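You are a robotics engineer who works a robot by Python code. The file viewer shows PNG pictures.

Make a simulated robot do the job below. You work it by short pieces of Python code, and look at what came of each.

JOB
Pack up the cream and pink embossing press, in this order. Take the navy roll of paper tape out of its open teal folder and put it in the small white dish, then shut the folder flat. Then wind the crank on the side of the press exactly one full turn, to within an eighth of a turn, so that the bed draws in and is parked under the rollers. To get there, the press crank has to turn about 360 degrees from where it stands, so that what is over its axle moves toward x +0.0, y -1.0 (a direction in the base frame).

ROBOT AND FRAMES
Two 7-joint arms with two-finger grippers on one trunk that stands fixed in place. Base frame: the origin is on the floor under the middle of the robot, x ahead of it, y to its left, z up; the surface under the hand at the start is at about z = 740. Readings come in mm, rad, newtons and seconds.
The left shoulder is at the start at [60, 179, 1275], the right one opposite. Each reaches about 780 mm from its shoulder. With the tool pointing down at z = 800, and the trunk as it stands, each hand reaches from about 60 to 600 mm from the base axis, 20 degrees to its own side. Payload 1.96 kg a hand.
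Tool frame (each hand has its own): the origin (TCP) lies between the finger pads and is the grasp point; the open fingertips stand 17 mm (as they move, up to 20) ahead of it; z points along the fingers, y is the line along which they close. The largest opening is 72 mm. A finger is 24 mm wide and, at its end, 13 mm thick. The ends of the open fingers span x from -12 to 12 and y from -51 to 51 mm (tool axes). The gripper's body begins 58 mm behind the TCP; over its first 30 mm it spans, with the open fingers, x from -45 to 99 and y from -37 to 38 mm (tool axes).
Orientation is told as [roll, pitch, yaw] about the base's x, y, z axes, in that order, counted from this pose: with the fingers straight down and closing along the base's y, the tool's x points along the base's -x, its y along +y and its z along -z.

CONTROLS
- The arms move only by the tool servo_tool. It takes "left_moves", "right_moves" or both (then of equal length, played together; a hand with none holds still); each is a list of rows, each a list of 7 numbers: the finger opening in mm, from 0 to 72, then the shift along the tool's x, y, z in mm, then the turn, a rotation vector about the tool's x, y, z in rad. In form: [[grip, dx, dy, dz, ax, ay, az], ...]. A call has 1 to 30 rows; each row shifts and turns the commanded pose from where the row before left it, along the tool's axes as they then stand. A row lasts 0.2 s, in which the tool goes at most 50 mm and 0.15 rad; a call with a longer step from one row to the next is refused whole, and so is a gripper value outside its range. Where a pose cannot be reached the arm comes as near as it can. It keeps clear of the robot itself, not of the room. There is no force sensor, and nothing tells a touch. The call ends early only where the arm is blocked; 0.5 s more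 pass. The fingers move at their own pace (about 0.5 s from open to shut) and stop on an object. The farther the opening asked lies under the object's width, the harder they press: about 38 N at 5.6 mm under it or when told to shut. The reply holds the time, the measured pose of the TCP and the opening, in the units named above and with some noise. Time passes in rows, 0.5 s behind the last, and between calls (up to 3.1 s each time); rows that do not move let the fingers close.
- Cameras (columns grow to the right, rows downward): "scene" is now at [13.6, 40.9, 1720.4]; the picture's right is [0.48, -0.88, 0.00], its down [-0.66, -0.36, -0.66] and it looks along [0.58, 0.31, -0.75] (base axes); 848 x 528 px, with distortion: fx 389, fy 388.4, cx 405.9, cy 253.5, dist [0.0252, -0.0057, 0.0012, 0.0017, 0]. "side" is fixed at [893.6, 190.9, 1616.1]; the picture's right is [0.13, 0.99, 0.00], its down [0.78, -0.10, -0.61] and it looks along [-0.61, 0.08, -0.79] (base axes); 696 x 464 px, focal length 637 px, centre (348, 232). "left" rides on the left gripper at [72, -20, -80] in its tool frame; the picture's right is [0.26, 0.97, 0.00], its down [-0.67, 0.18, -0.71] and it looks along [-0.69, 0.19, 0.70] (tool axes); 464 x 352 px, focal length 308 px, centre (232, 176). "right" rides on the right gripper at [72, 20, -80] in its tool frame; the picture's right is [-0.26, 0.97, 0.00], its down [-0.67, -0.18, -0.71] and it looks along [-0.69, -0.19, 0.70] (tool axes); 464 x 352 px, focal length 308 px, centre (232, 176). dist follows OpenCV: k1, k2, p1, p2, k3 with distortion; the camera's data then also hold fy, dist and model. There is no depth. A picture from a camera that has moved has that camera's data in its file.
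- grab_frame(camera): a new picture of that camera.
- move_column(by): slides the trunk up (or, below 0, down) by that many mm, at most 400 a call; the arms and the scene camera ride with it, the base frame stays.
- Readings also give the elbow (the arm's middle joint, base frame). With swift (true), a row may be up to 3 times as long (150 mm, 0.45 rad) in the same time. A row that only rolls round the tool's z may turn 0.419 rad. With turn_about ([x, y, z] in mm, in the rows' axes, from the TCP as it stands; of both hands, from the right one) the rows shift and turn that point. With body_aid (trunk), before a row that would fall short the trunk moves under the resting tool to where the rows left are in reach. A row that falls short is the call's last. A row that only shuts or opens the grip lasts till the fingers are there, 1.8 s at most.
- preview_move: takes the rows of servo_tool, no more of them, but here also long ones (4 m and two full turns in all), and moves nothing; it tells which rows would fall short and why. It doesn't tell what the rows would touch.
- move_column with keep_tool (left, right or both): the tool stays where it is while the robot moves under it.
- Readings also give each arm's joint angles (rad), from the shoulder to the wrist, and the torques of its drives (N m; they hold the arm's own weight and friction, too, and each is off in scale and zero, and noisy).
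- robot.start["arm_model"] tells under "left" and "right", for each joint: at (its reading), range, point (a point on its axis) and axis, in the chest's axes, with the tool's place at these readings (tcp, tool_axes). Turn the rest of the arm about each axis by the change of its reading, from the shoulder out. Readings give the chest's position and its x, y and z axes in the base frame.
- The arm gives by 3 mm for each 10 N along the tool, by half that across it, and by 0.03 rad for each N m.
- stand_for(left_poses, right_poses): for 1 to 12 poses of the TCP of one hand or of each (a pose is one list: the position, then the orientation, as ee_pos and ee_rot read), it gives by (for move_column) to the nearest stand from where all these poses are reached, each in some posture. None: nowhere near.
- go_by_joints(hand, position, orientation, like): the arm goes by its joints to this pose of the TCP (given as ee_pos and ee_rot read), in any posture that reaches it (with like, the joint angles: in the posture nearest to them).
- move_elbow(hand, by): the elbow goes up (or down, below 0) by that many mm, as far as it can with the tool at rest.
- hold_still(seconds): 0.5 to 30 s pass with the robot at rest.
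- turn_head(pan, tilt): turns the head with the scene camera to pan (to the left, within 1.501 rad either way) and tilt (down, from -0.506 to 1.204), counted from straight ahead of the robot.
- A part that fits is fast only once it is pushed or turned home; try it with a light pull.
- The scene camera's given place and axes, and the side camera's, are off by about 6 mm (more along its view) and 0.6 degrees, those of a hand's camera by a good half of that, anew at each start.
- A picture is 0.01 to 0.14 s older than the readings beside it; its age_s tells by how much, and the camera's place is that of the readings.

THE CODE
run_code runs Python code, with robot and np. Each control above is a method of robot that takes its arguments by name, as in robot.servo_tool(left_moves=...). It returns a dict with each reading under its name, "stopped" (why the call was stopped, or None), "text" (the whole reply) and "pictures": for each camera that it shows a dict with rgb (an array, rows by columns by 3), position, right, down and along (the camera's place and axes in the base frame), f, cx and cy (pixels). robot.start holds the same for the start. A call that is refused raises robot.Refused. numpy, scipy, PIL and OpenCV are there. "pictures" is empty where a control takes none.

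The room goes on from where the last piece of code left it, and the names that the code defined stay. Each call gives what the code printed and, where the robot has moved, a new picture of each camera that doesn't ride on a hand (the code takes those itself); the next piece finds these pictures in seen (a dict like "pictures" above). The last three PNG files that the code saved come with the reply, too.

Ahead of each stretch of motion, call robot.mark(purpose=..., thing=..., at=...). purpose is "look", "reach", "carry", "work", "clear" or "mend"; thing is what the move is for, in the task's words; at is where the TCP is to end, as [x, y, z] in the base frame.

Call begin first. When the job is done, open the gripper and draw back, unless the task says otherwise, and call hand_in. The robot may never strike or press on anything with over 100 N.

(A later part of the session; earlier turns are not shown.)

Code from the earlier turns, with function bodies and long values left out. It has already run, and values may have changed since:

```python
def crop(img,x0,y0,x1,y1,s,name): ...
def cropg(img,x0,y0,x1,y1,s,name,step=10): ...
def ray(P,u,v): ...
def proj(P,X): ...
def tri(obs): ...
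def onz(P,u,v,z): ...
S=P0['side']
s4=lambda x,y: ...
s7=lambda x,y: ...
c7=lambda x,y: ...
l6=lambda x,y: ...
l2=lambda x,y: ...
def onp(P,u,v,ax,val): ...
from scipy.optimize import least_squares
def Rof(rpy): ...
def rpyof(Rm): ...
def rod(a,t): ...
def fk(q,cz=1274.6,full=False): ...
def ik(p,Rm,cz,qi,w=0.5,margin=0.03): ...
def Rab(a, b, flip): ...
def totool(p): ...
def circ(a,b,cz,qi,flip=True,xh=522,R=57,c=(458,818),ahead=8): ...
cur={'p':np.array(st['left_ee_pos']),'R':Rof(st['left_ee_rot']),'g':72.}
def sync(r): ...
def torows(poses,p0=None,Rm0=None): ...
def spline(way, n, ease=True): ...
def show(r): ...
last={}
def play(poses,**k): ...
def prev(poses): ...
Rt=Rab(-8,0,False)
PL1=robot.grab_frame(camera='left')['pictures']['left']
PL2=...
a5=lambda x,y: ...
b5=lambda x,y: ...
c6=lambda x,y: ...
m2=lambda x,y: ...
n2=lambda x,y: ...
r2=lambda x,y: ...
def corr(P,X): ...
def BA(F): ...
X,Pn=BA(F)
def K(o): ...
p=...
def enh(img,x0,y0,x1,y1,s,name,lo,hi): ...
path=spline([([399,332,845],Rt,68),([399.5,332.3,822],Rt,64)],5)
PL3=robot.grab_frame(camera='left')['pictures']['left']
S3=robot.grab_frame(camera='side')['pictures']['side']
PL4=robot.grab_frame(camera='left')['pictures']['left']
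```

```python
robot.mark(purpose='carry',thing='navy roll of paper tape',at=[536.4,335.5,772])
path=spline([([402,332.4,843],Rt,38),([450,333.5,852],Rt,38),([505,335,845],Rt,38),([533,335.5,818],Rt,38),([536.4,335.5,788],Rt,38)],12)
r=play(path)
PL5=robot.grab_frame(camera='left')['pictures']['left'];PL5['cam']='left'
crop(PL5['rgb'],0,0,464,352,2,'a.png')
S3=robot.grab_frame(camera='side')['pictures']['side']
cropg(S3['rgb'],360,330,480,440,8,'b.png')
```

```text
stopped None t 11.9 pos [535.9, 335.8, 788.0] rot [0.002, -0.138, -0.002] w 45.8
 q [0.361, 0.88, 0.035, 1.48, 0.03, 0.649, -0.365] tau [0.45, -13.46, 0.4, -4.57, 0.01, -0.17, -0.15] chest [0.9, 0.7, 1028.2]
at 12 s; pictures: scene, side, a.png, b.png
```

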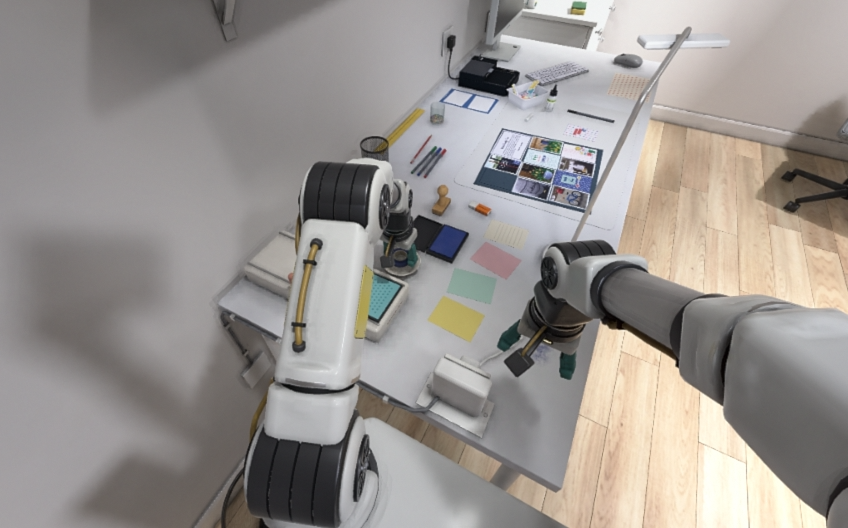

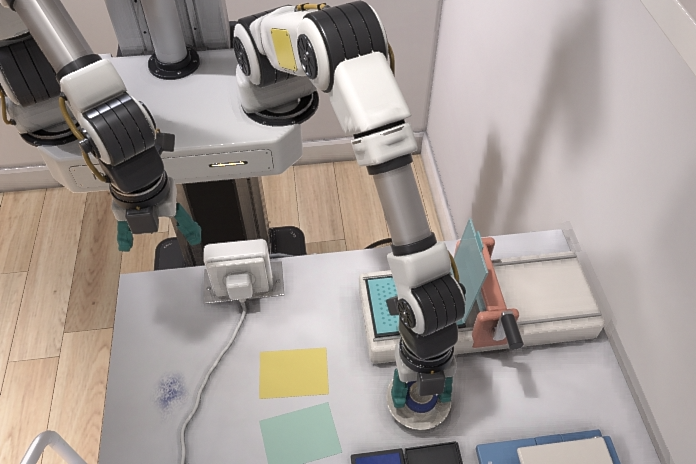

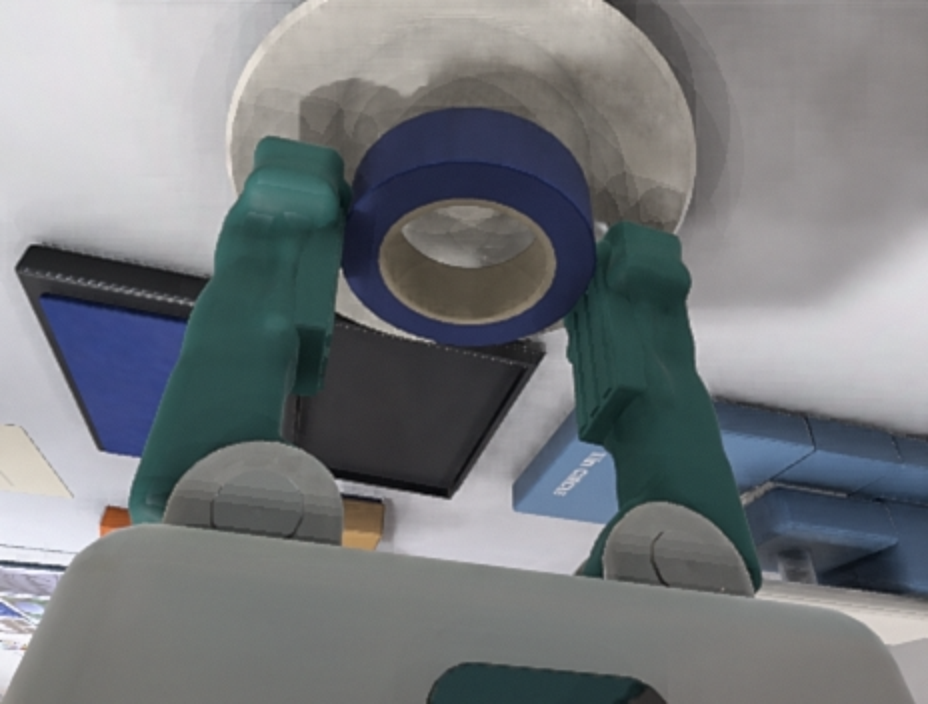

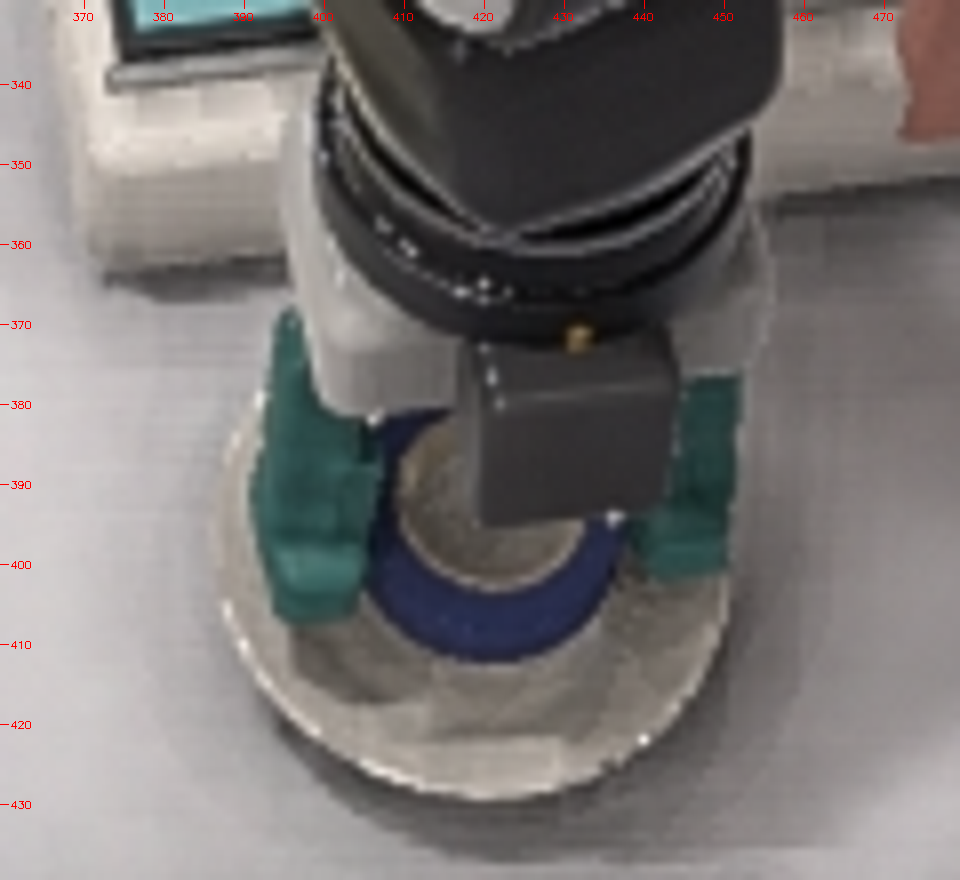

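```python
rim=np.array([onz(*K((PL5,u/2,v/2)),757.7)[:2] for u,v in [(227,140),(696,160),(380,331),(305,2),(608,2),(250,62),(680,235),(665,55)]])
f=least_squares(lambda v:np.linalg.norm(rim-v[:2],axis=1)-v[2],[538,335,46]);print(f.x,f.fun)
if np.linalg.norm(f.x[:2]-[538,335.5])<3:
    tgt=np.array([f.x[0]-1.2,f.x[1],771.8])
    path=spline([(tgt,Rt,38)],3)
    path+=[(tgt,Rt,38),(tgt,Rt,53)]
    r=play(path)
    PL6=robot.grab_frame(camera='left')['pictures']['left'];PL6['cam']='left'
    crop(PL6['rgb'],0,0,464,352,2,'a.png')
```

```text
[542.21 335.33  47.14] [-0.11 -0.47  0.08  0.13  0.11 -0.11  0.2   0.18]
at 12 s; pictures: none, as the robot has not moved
```

```python
tgt=np.array([539.0,335.3,772.3])
robot.mark(purpose='carry',thing='navy roll of paper tape',at=tgt.tolist())
path=spline([(tgt,Rt,38)],3)
path+=[(tgt,Rt,38),(tgt,Rt,53)]
r=play(path)
PL6=robot.grab_frame(camera='left')['pictures']['left'];PL6['cam']='left'
crop(PL6['rgb'],0,0,464,352,2,'a.png')
```

```text
stopped None t 13.4 pos [539.8, 335.2, 774.7] rot [0.0, -0.14, -0.002] w 52.3
 q [0.361, 0.922, 0.037, 1.454, 0.03, 0.635, -0.365] tau [0.44, -11.78, 0.35, -3.96, 0.0, -0.25, -0.09] chest [1.3, -0.5, 1027.8]
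at 13 s; pictures: scene, side, a.png
```

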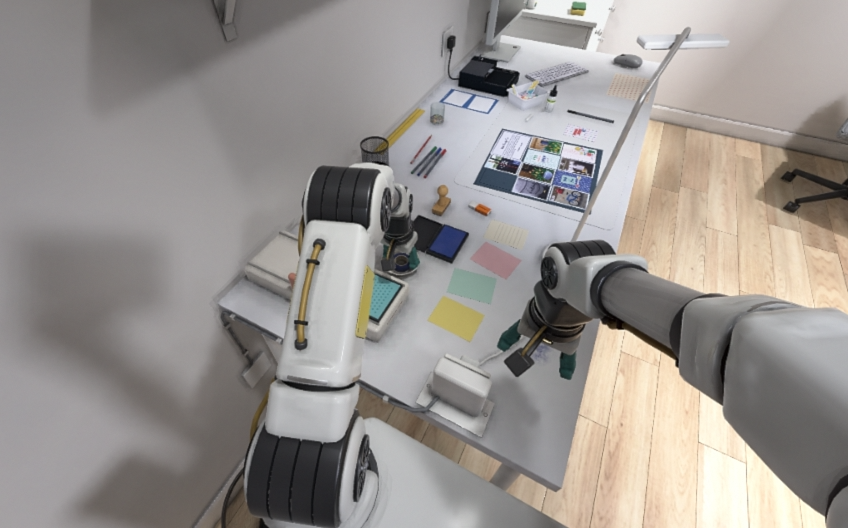

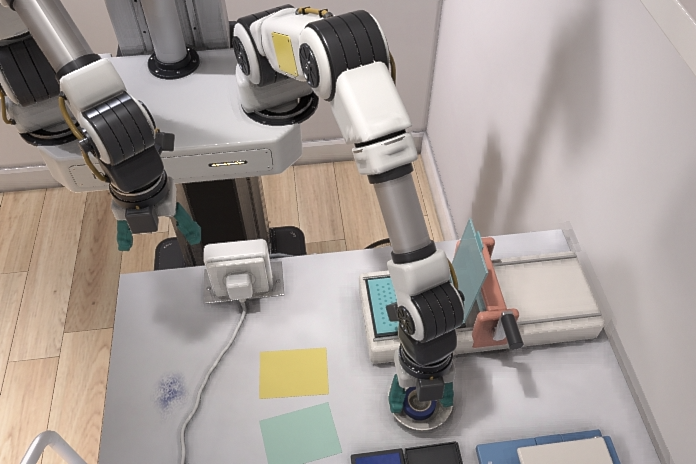

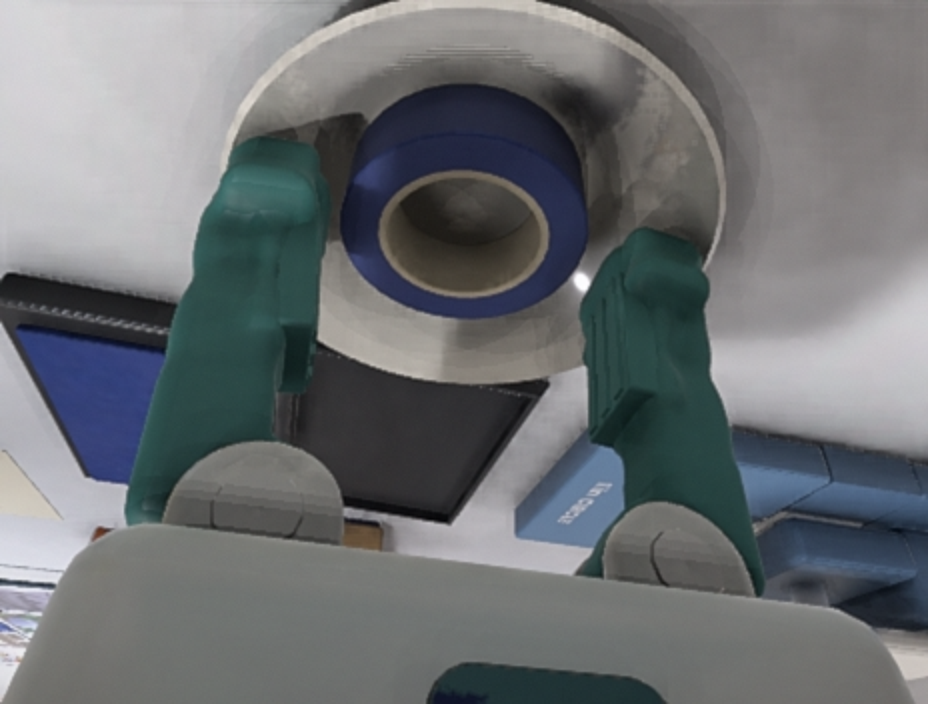

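```python
H=np.array([417.5,798.5])
def lidpose(phi,b,rad=128,off=0,x=398,a=-10):
    f=np.radians(phi);u=np.array([-np.cos(f),np.sin(f)]);n=np.array([np.sin(f),np.cos(f)])
    yz=H+rad*u+off*n
    return np.array([x,yz[0],yz[1]]),Rab(a,b,False)
robot.mark(purpose='clear',thing='navy roll of paper tape',at=[536,336,805])
p1,R1=lidpose(95.4,8,128)
print(p1)
up=[(np.array([538.5,335.3,781.]),Rt,53),(np.array([536,335.5,800.]),Rt,53)]
way=[([520,339,850],Rab(-8.5,1,False),0),([462,360,930],Rab(-9,4,False),0),([412,399,968],Rab(-10,7,False),0),([398,424,960],R1,0),(p1,R1,0)]
sv=dict(cur); cur['p'],cur['R']=up[-1][0],up[-1][1]
rest=[(p,Rm,26.) for p,Rm,g in spline(way,13)]
cur.update(sv)
path=up+rest
print(np.array([p for p,_,_ in path]))
prev(path)
```

```text
[398.   429.55 925.93]
[[538.5  335.3  781.  ]
 [536.   335.5  800.  ]
 [533.47 335.85 810.75]
 [528.92 336.8  826.5 ]
 [521.74 338.57 845.96]
 [510.86 341.48 867.85]
 [495.17 346.45 891.67]
 [476.32 353.56 914.9 ]
 [456.9  362.65 935.08]
 [436.07 376.24 954.88]
 [417.41 392.83 966.98]
 [402.74 413.37 965.44]
 [398.   425.7  956.4 ]
 [398.   428.84 940.32]
 [398.   429.55 925.93]]
every row is in reach
at 13 s; pictures: scene, side
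```

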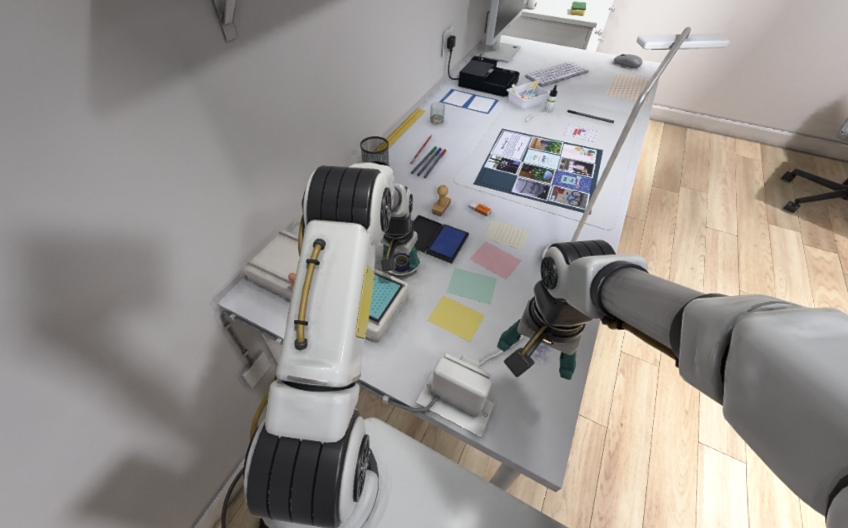

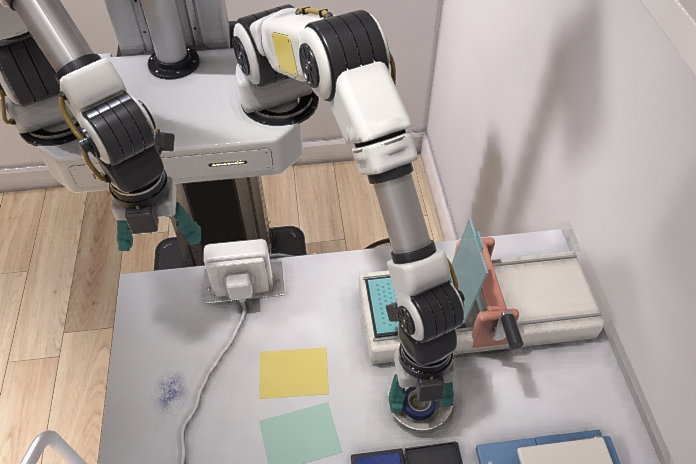

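```python
way=[([520,339,850],Rab(-8.5,1,False),0),([462,360,932],Rab(-9,4,False),0),([412,400,972],Rab(-10,7,False),0),([398,423,965],R1,0),(p1+[0,-1.5,0],R1,0)]
sv=dict(cur); cur['p'],cur['R']=up[-1][0],up[-1][1]
rest=[(p,Rm,26.) for p,Rm,g in spline(way,14)]
cur.update(sv)
robot.mark(purpose='reach',thing='lid of the teal folder',at=p1.tolist())
r=play(up+rest)
PL7=robot.grab_frame(camera='left')['pictures']['left'];PL7['cam']='left'
crop(PL7['rgb'],0,0,464,352,2,'a.png')
S3=robot.grab_frame(camera='side')['pictures']['side']
cropg(S3['rgb'],360,160,560,440,4,'b.png',20)
```

```text
stopped None t 17.3 pos [398.4, 427.4, 926.8] rot [0.14, -0.171, -0.025] w 26.3
 q [0.567, 0.286, -0.072, 1.948, 0.023, 0.686, -0.663] tau [-0.23, -10.05, 0.16, -5.5, -0.15, -0.09, -0.06] chest [1.4, -0.1, 1027.7]
at 17 s; pictures: scene, side, a.png, b.png
```

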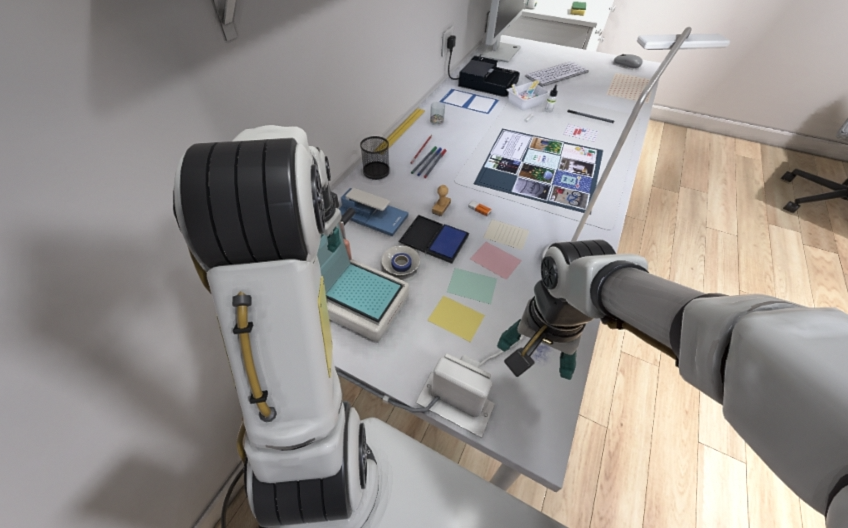

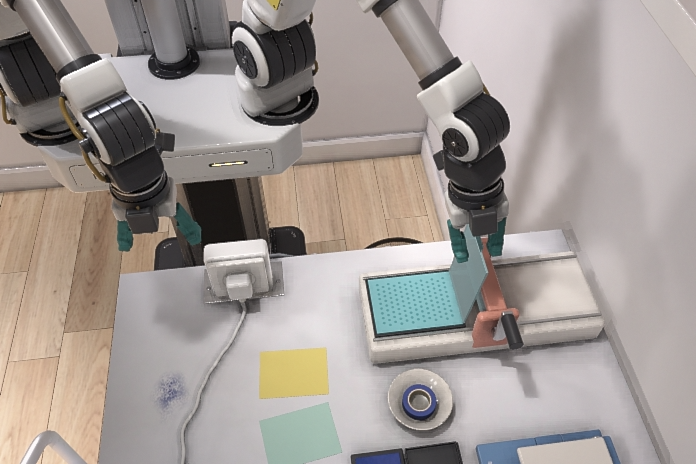

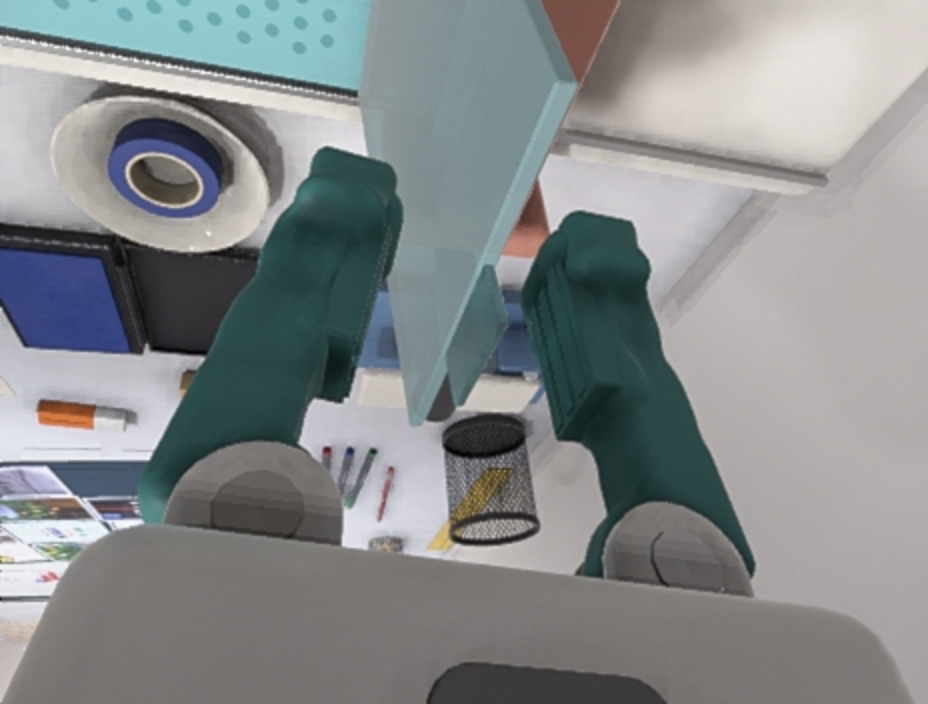

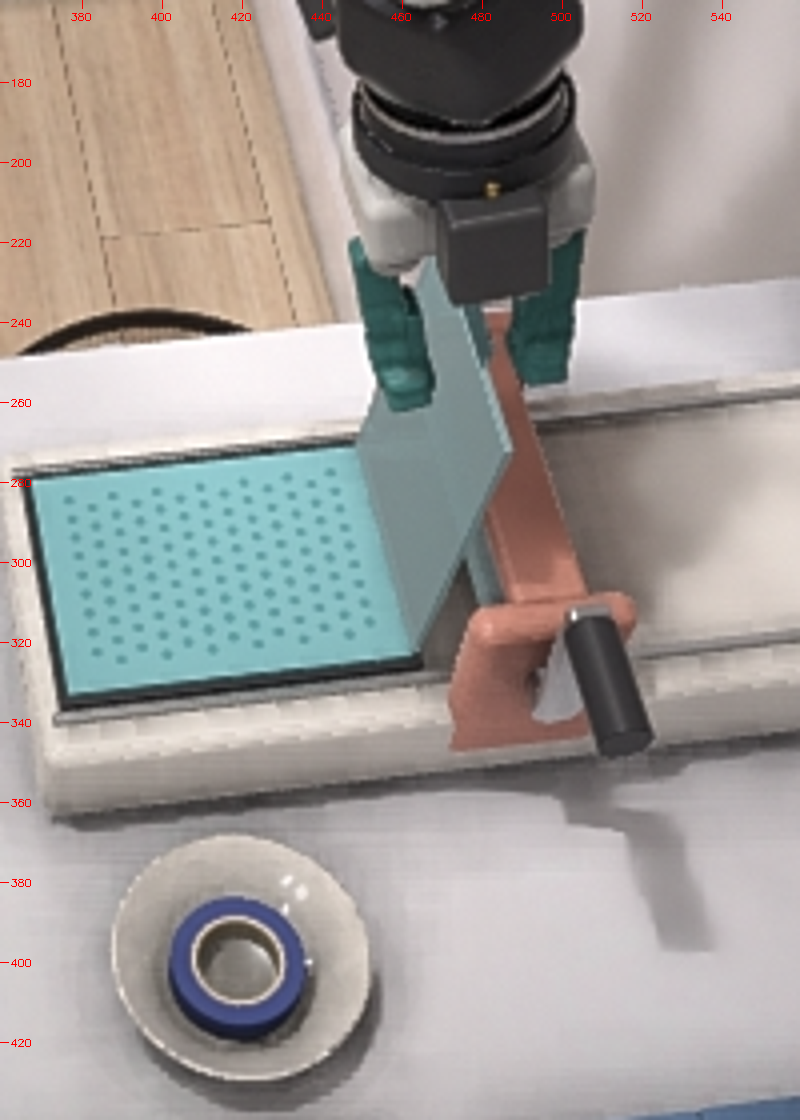

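```python
ts=np.arange(1,9)/8; ts=0.4*ts+0.6*(0.5-0.5*np.cos(np.pi*ts))
path=[lidpose(94.7-(94.7-52)*t,8+(28-8)*t)+(26.,) for t in ts]
robot.mark(purpose='work',thing='lid of the teal folder',at=[398,305,820])
r=play(path)
PL8=robot.grab_frame(camera='left')['pictures']['left'];PL8['cam']='left'
crop(PL8['rgb'],0,0,464,352,2,'a.png')
S3=robot.grab_frame(camera='side')['pictures']['side']
cropg(S3['rgb'],340,180,560,380,5,'b.png',20)
```

```text
stopped None t 19.3 pos [398.6, 339.3, 900.6] rot [0.497, -0.155, -0.085] w 26.3
 q [0.038, 0.209, -0.204, 2.255, -0.827, 0.527, 0.417] tau [0.72, -7.06, -0.34, -4.68, -0.23, 0.07, -0.13] chest [1.4, -0.4, 1027.7]
at 19 s; pictures: scene, side, a.png, b.png
```

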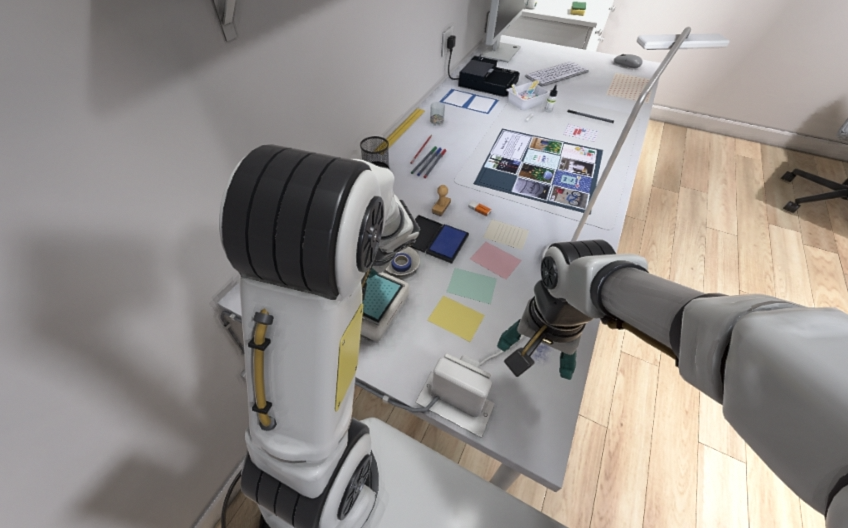

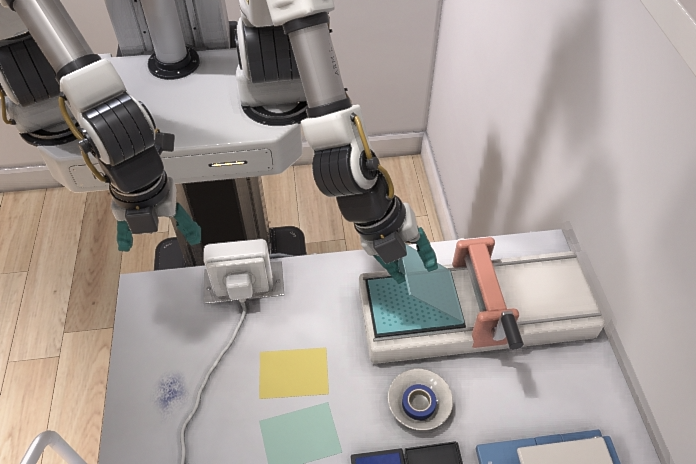

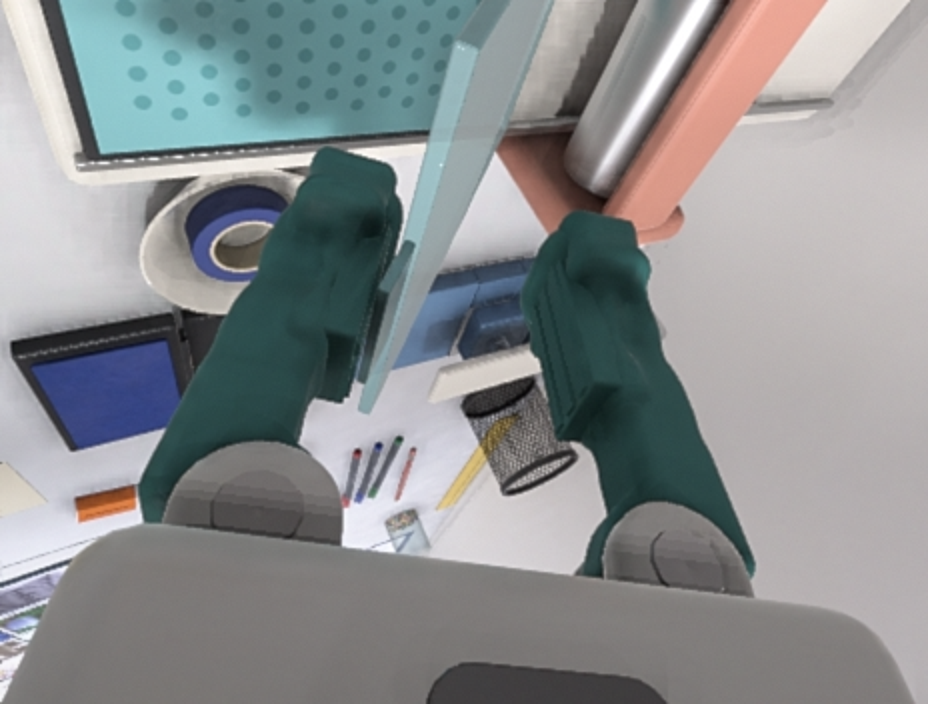

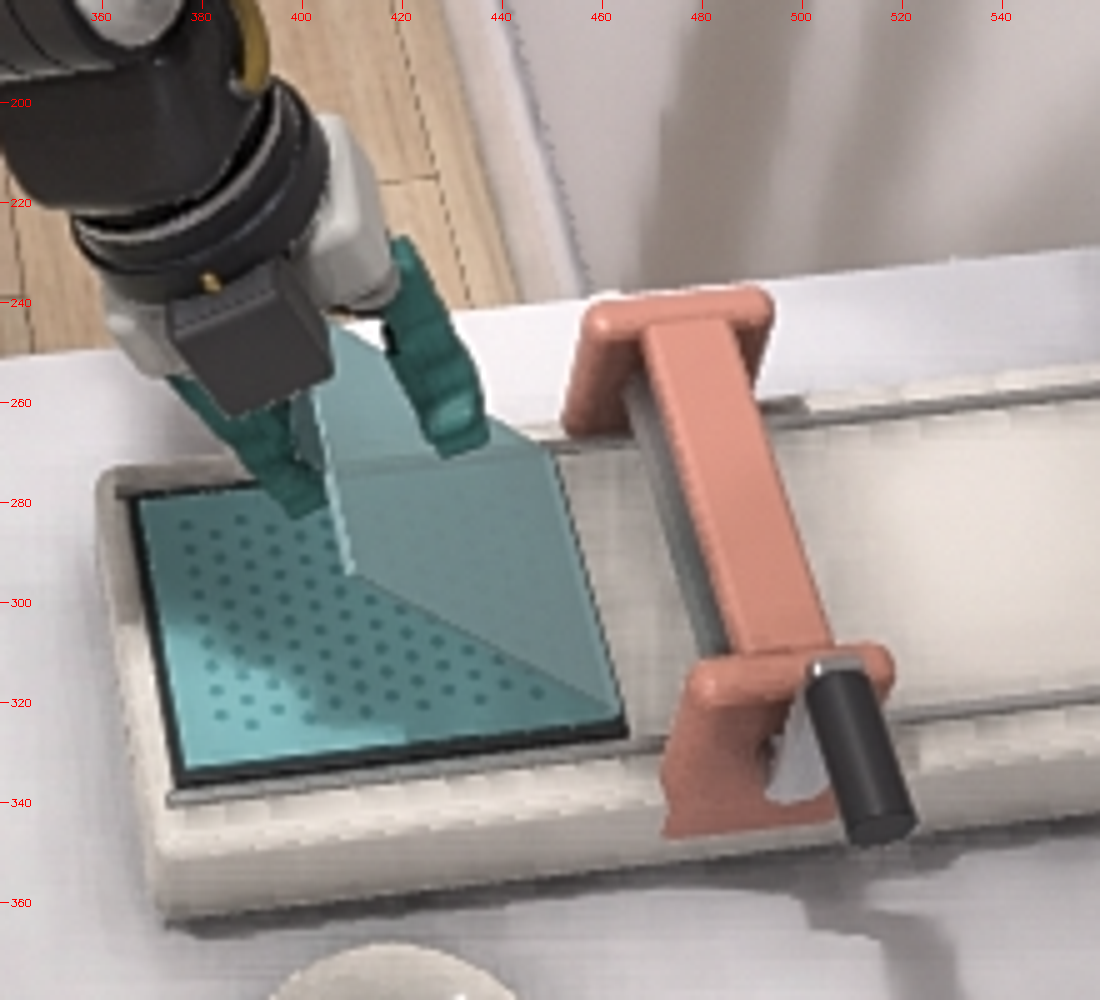

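```python
def frontpose(phi,b,s,g=26,a=-10,x=398):
    f=np.radians(phi);T=H+139*np.array([-np.cos(f),np.sin(f)])
    B=np.radians(b);yt=np.array([np.cos(B),np.sin(B)]);zt=np.array([np.sin(B),-np.cos(B)])
    yz=T+(g/2+1.5)*yt-s*zt
    return np.array([x,yz[0],yz[1]]),Rab(a,b,False),g
print(cur['p'],frontpose(46.3,28,-8)[0])
ts=np.arange(1,9)/8; ts=0.5*ts+0.5*(0.5-0.5*np.cos(np.pi*ts))
path=[frontpose(46.3-(46.3-6.5)*t,28+12*t,-8+17*t**1.3) for t in ts]
pe,Re,_=path[-1]
path+=[(pe+[0,-5,0],Re,26),(pe+[0,-12,2],Re,26),(pe+[0,-19,8],Re,26)]
print(np.array([p for p,_,_ in path]))
pv=robot.preview_move(left_moves=torows(path));print(pv['text'])
if 'every row' in pv['text']:
    robot.mark(purpose='work',thing='lid of the teal folder',at=path[-1][0].tolist())
    r=play(path)
    PL9=robot.grab_frame(camera='left')['pictures']['left'];PL9['cam']='left'
    crop(PL9['rgb'],0,0,464,352,2,'a.png')
    S3=robot.grab_frame(camera='side')['pictures']['side']
    cropg(S3['rgb'],320,200,540,380,5,'b.png',20)
```

```text
[398.   338.7  899.37] [398.   338.03 898.74]
[[398.   332.18 893.99]
 [398.   324.09 887.08]
 [398.   314.82 878.08]
 [398.   305.63 867.5 ]
 [398.   297.62 856.3 ]
 [398.   291.44 845.66]
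 [398.   287.22 836.77]
 [398.   284.72 830.45]
 [398.   279.72 830.45]
 [398.   272.72 832.45]
 [398.   265.72 838.45]]
every row is in reach
stopped None t 22.0 pos [398.0, 265.5, 839.6] rot [0.706, -0.137, -0.111] w 26.3
 q [-0.272, 0.452, -0.171, 2.281, -1.197, 0.688, 1.121] tau [-0.17, -8.69, -0.76, -3.04, -0.31, 0.54, -0.05] chest [1.1, -0.3, 1025.5]
at 22 s; pictures: scene, side, a.png, b.png
```

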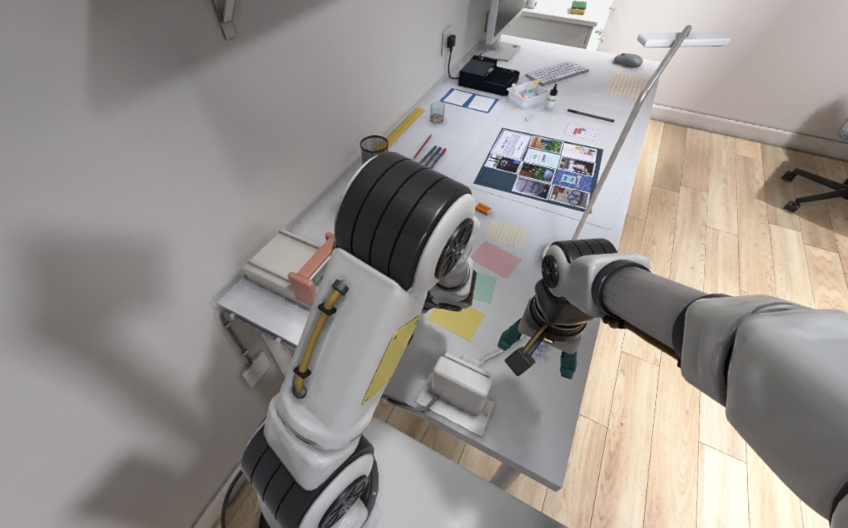

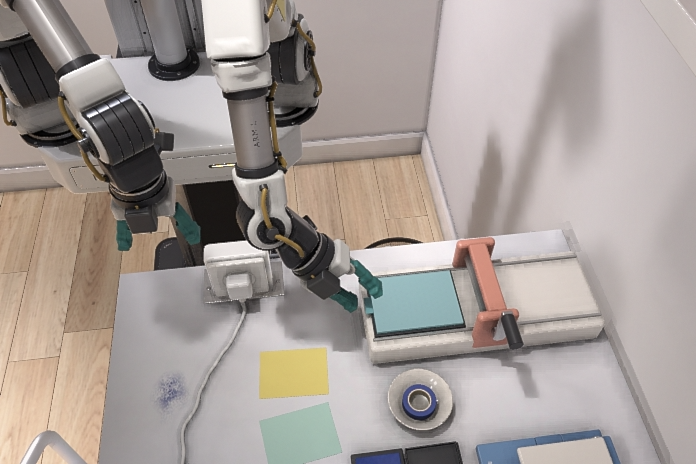

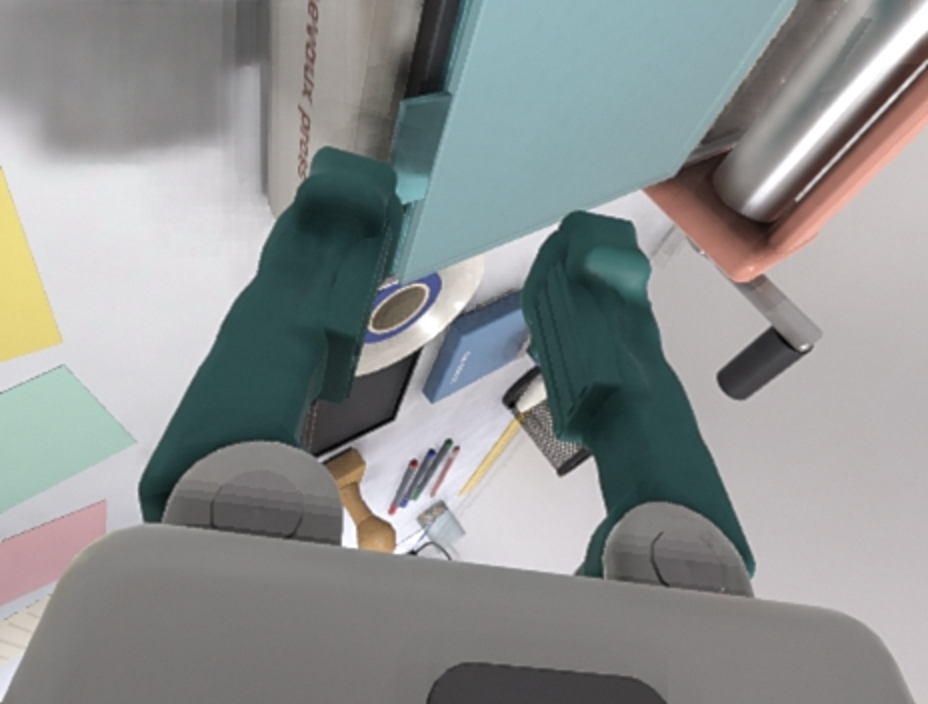

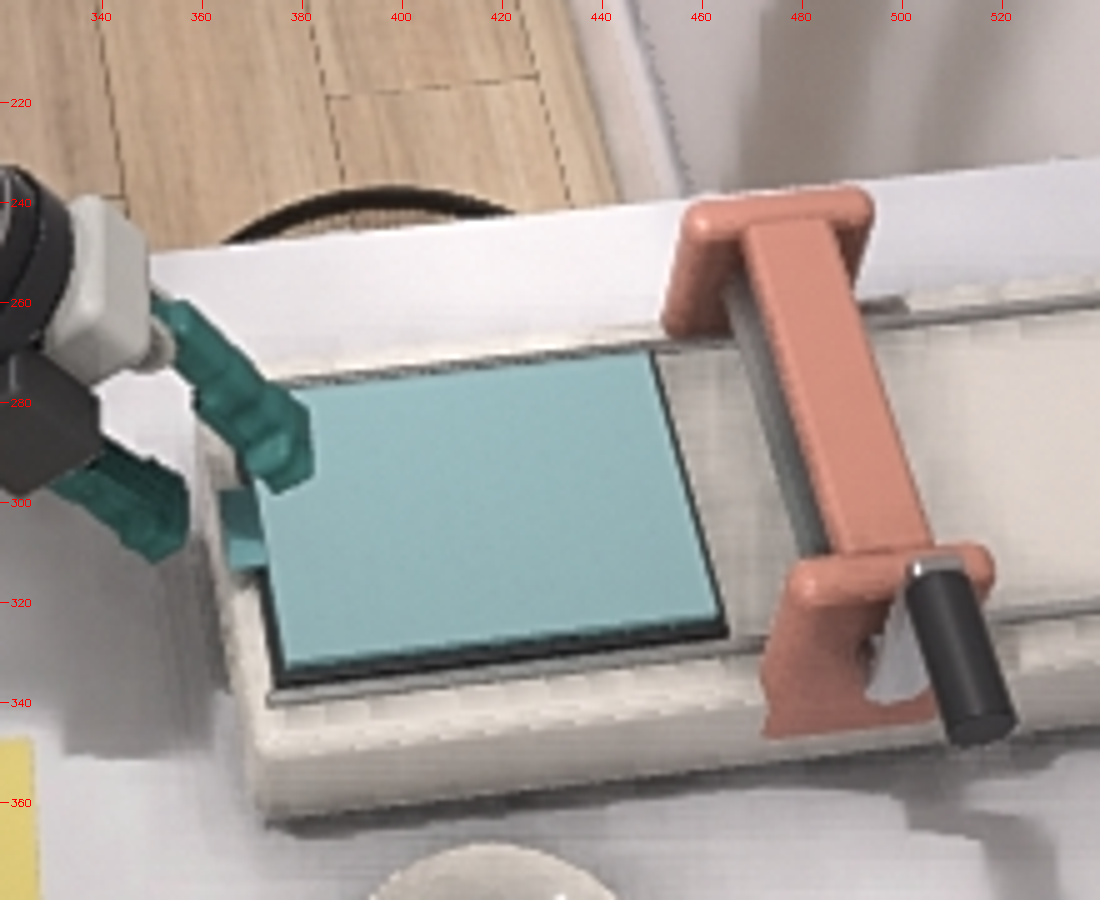

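```python
cropg(PL9['rgb'],300,20,464,210,6,'a.png')
cropg(PL8['rgb'],230,0,420,140,6,'b.png')
cropg(PL1['rgb'],290,10,365,105,11,'c.png',5)
print('lid corner',tri([K((S,320+283/5,200+668/5)),K((PL9,401/2,281/2))]))
```

```text
lid corner (array([448.7, 288.3, 798.9]), [[0.6, -0.4], [-1.8, 0.6]])
at 22 s; pictures: a.png, b.png, c.png
```

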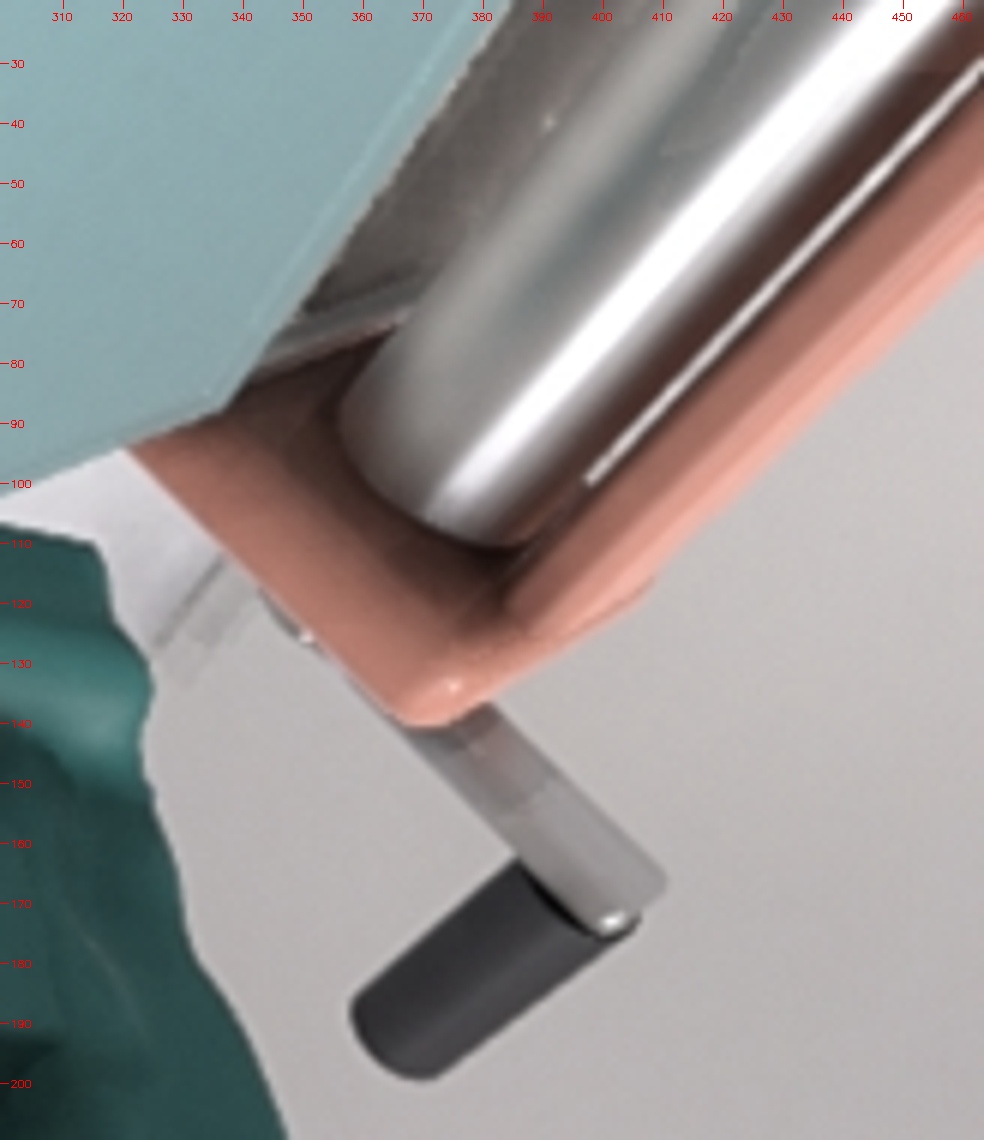

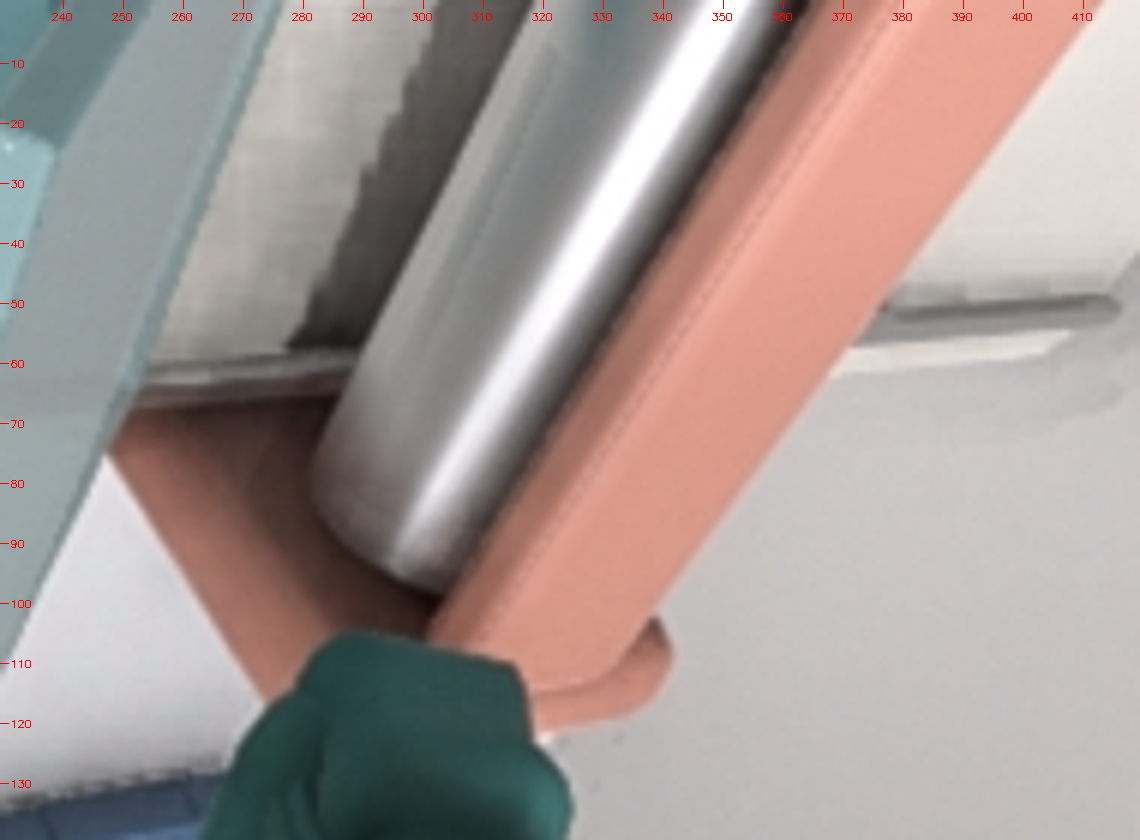

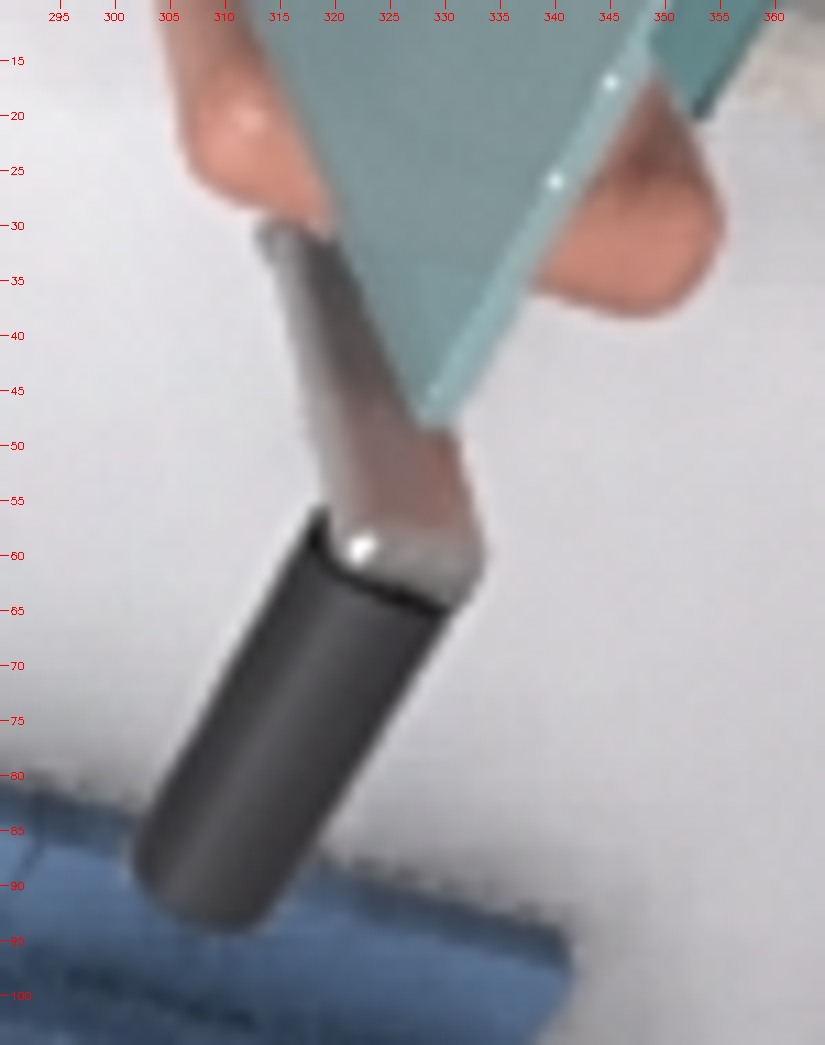

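```python
a9=lambda x,y:(PL9,300+x/6,20+y/6); a8=lambda x,y:(PL8,230+x/6,y/6); a1=lambda x,y:(PL1,290+x/11,10+y/11); s16=lambda x,y:(S,480+x/16,300+y/16); s5=lambda x,y:(S,320+x/5,200+y/5)
def cyl(obs,x0):
    Rr=[ray(*K(o)) for o in obs]
    def f(v):
        return [abs((v[0]-o[1])*d[2]-(v[1]-o[2])*d[1])/np.hypot(d[1],d[2])-v[2] for o,d in Rr]
    r=least_squares(f,x0);print(r.x,r.fun);return r.x
print('handle')
hd=cyl([a9(515,860),a9(362,992),a9(610,938),a9(448,1070),a1(318,512),a1(140,835),a1(448,612),a1(272,915),s16(340,300),s16(468,725),s16(545,262),s16(698,700),l6(706,880),l6(656,1010),l6(760,915),l6(712,1030)],[455,873,9])
print('roller')
ro=cyl([a9(348,388),a9(440,260),a9(592,478),a9(960,75),a8(325,425),a8(520,15),s5(728,300),s5(797,550)],[455,820,14])
for y in (448,455): print(y,'arm',[onp(*K(o),1,y) for o in (a9(258,592),a9(305,640),a9(612,922),a9(665,882))])
print('handle end',onp(*K(a9(380,1052)),1,452),onp(*K(a1(200,928)),2,878),'base',onp(*K(a9(555,905)),1,447),onp(*K(a1(385,590)),2,882))
print('hub',tri([K(a9(305,638)),K(a1(262,240)),K(s16(212,615))]))
for x in (486,488,490): print(x,onp(*K(s16(280,650)),0,x),onp(*K(s16(208,615)),0,x),onp(*K(s16(350,630)),0,x))
print('cheek corner',tri([K(a9(452,686)),K(a1(250,120)),K(s7(285,735))]), onp(*K(s7(232,962)),2,757), onp(*K(a9(420,725)),1,432))
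```

```text
handle
[456.05 872.71   8.39] [ 0.27  0.17 -0.29  0.8   0.23  0.09 -0.19  0.54  0.23  0.75 -0.07  0.5  -1.   -0.78 -0.54 -0.69]
roller
[457.05 816.24  16.42] [-0.35  0.26  0.57 -0.55 -0.25  0.43 -0.78  0.67]
448 arm [array([486.5, 448. , 810.5]), array([486.6, 448. , 820.7]), array([483.9, 448. , 879.2]), array([473.9, 448. , 879.3])]
455 arm [array([491.4, 455. , 808.5]), array([491.6, 455. , 819.1]), array([488.8, 455. , 879.2]), array([478.4, 455. , 879.3])]
handle end [533.8 452.  873.3] [533.1 456.6 878. ] base [487.7 447.  872.7] [486.5 453.4 882. ]
hub (array([486.6, 447.1, 819.2]), [[-1.8, -0.6], [-0.6, 0.9], [0.5, -1.4]])
486 [486.  455.2 805.8] [486.  447.1 814.1] [486.  461.1 808.1]
488 [488.  453.8 809.8] [488.  445.8 818.1] [488.  459.8 812.1]
490 [490.  452.5 813.8] [490.  444.5 822. ] [490.  458.4 816.1]
cheek corner (array([463.3, 430.7, 843.8]), [[0.5, -0.2], [-0.6, -0.2], [0.3, 0.1]]) [468. 432. 757.] [472.1 432.  844. ]
at 22 s; pictures: none, as the robot has not moved
```

```python
rr=last['r'];pT=np.array(rr['left_ee_pos']);RT=Rof(rr['left_ee_rot'])
def ontool(o,xv):
    oo,d=ray(*K(o)); oo=RT.T@(oo-pT); d=RT.T@d; return (oo+d*(xv-oo[0])/d[0]).round(1)
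cropg(PL9['rgb'],130,60,340,230,6,'a.png')
cropg(S3['rgb'],320,245,395,320,14,'b.png',5)
for nm,(u,v) in {'+tip in':(572,212),'+tip out':(632,222),'+bulge out':(650,268),'+pad front':(553,238),'+pad rear near':(592,385),'+pad rear far':(558,437),'-tip out':(315,150),'-tip in':(392,166),'-bulge out':(298,190),'-pad front':(402,205),'-pad rear':(360,335)}.items():
    print(nm,[ontool((PL9,u/2,v/2),x) for x in (12,8,4)])
```

```text
+tip in [array([12. , 16.6, 19.4]), array([ 8. , 19.1, 26.4]), array([ 4. , 21.7, 33.4])]
+tip out [array([12. , 29.2, 21.1]), array([ 8. , 32.7, 28.2]), array([ 4. , 36.1, 35.3])]
+bulge out [array([12. , 29.8,  7. ]), array([ 8. , 33.3, 13.1]), array([ 4. , 36.8, 19.2])]
+pad front [array([12. , 11.7,  9.2]), array([ 8. , 13.9, 15.5]), array([ 4. , 16.1, 21.8])]
+pad rear near [array([ 12. ,  13.8, -24.3]), array([  8. ,  16.2, -20.3]), array([  4. ,  18.6, -16.4])]
+pad rear far [array([ 12. ,   7.7, -34.2]), array([  8. ,   9.6, -31. ]), array([  4. ,  11.6, -27.8])]
-tip out [array([ 12. , -31.1,  19.1]), array([  8. , -31.8,  26. ]), array([  4. , -32.6,  33. ])]
-tip in [array([ 12. , -17.7,  20. ]), array([  8. , -17.5,  27.1]), array([  4. , -17.4,  34.1])]
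-bulge out [array([ 12. , -31.5,   5.9]), array([  8. , -32.3,  12. ]), array([  4. , -33.1,  18. ])]
-pad front [array([ 12. , -15. ,   8.5]), array([  8. , -14.7,  14.8]), array([  4. , -14.4,  21. ])]
-pad rear [array([ 12. , -18.3, -23.2]), array([  8. , -18.1, -19.2]), array([  4. , -18. , -15.2])]
at 22 s; pictures: a.png, b.png
```

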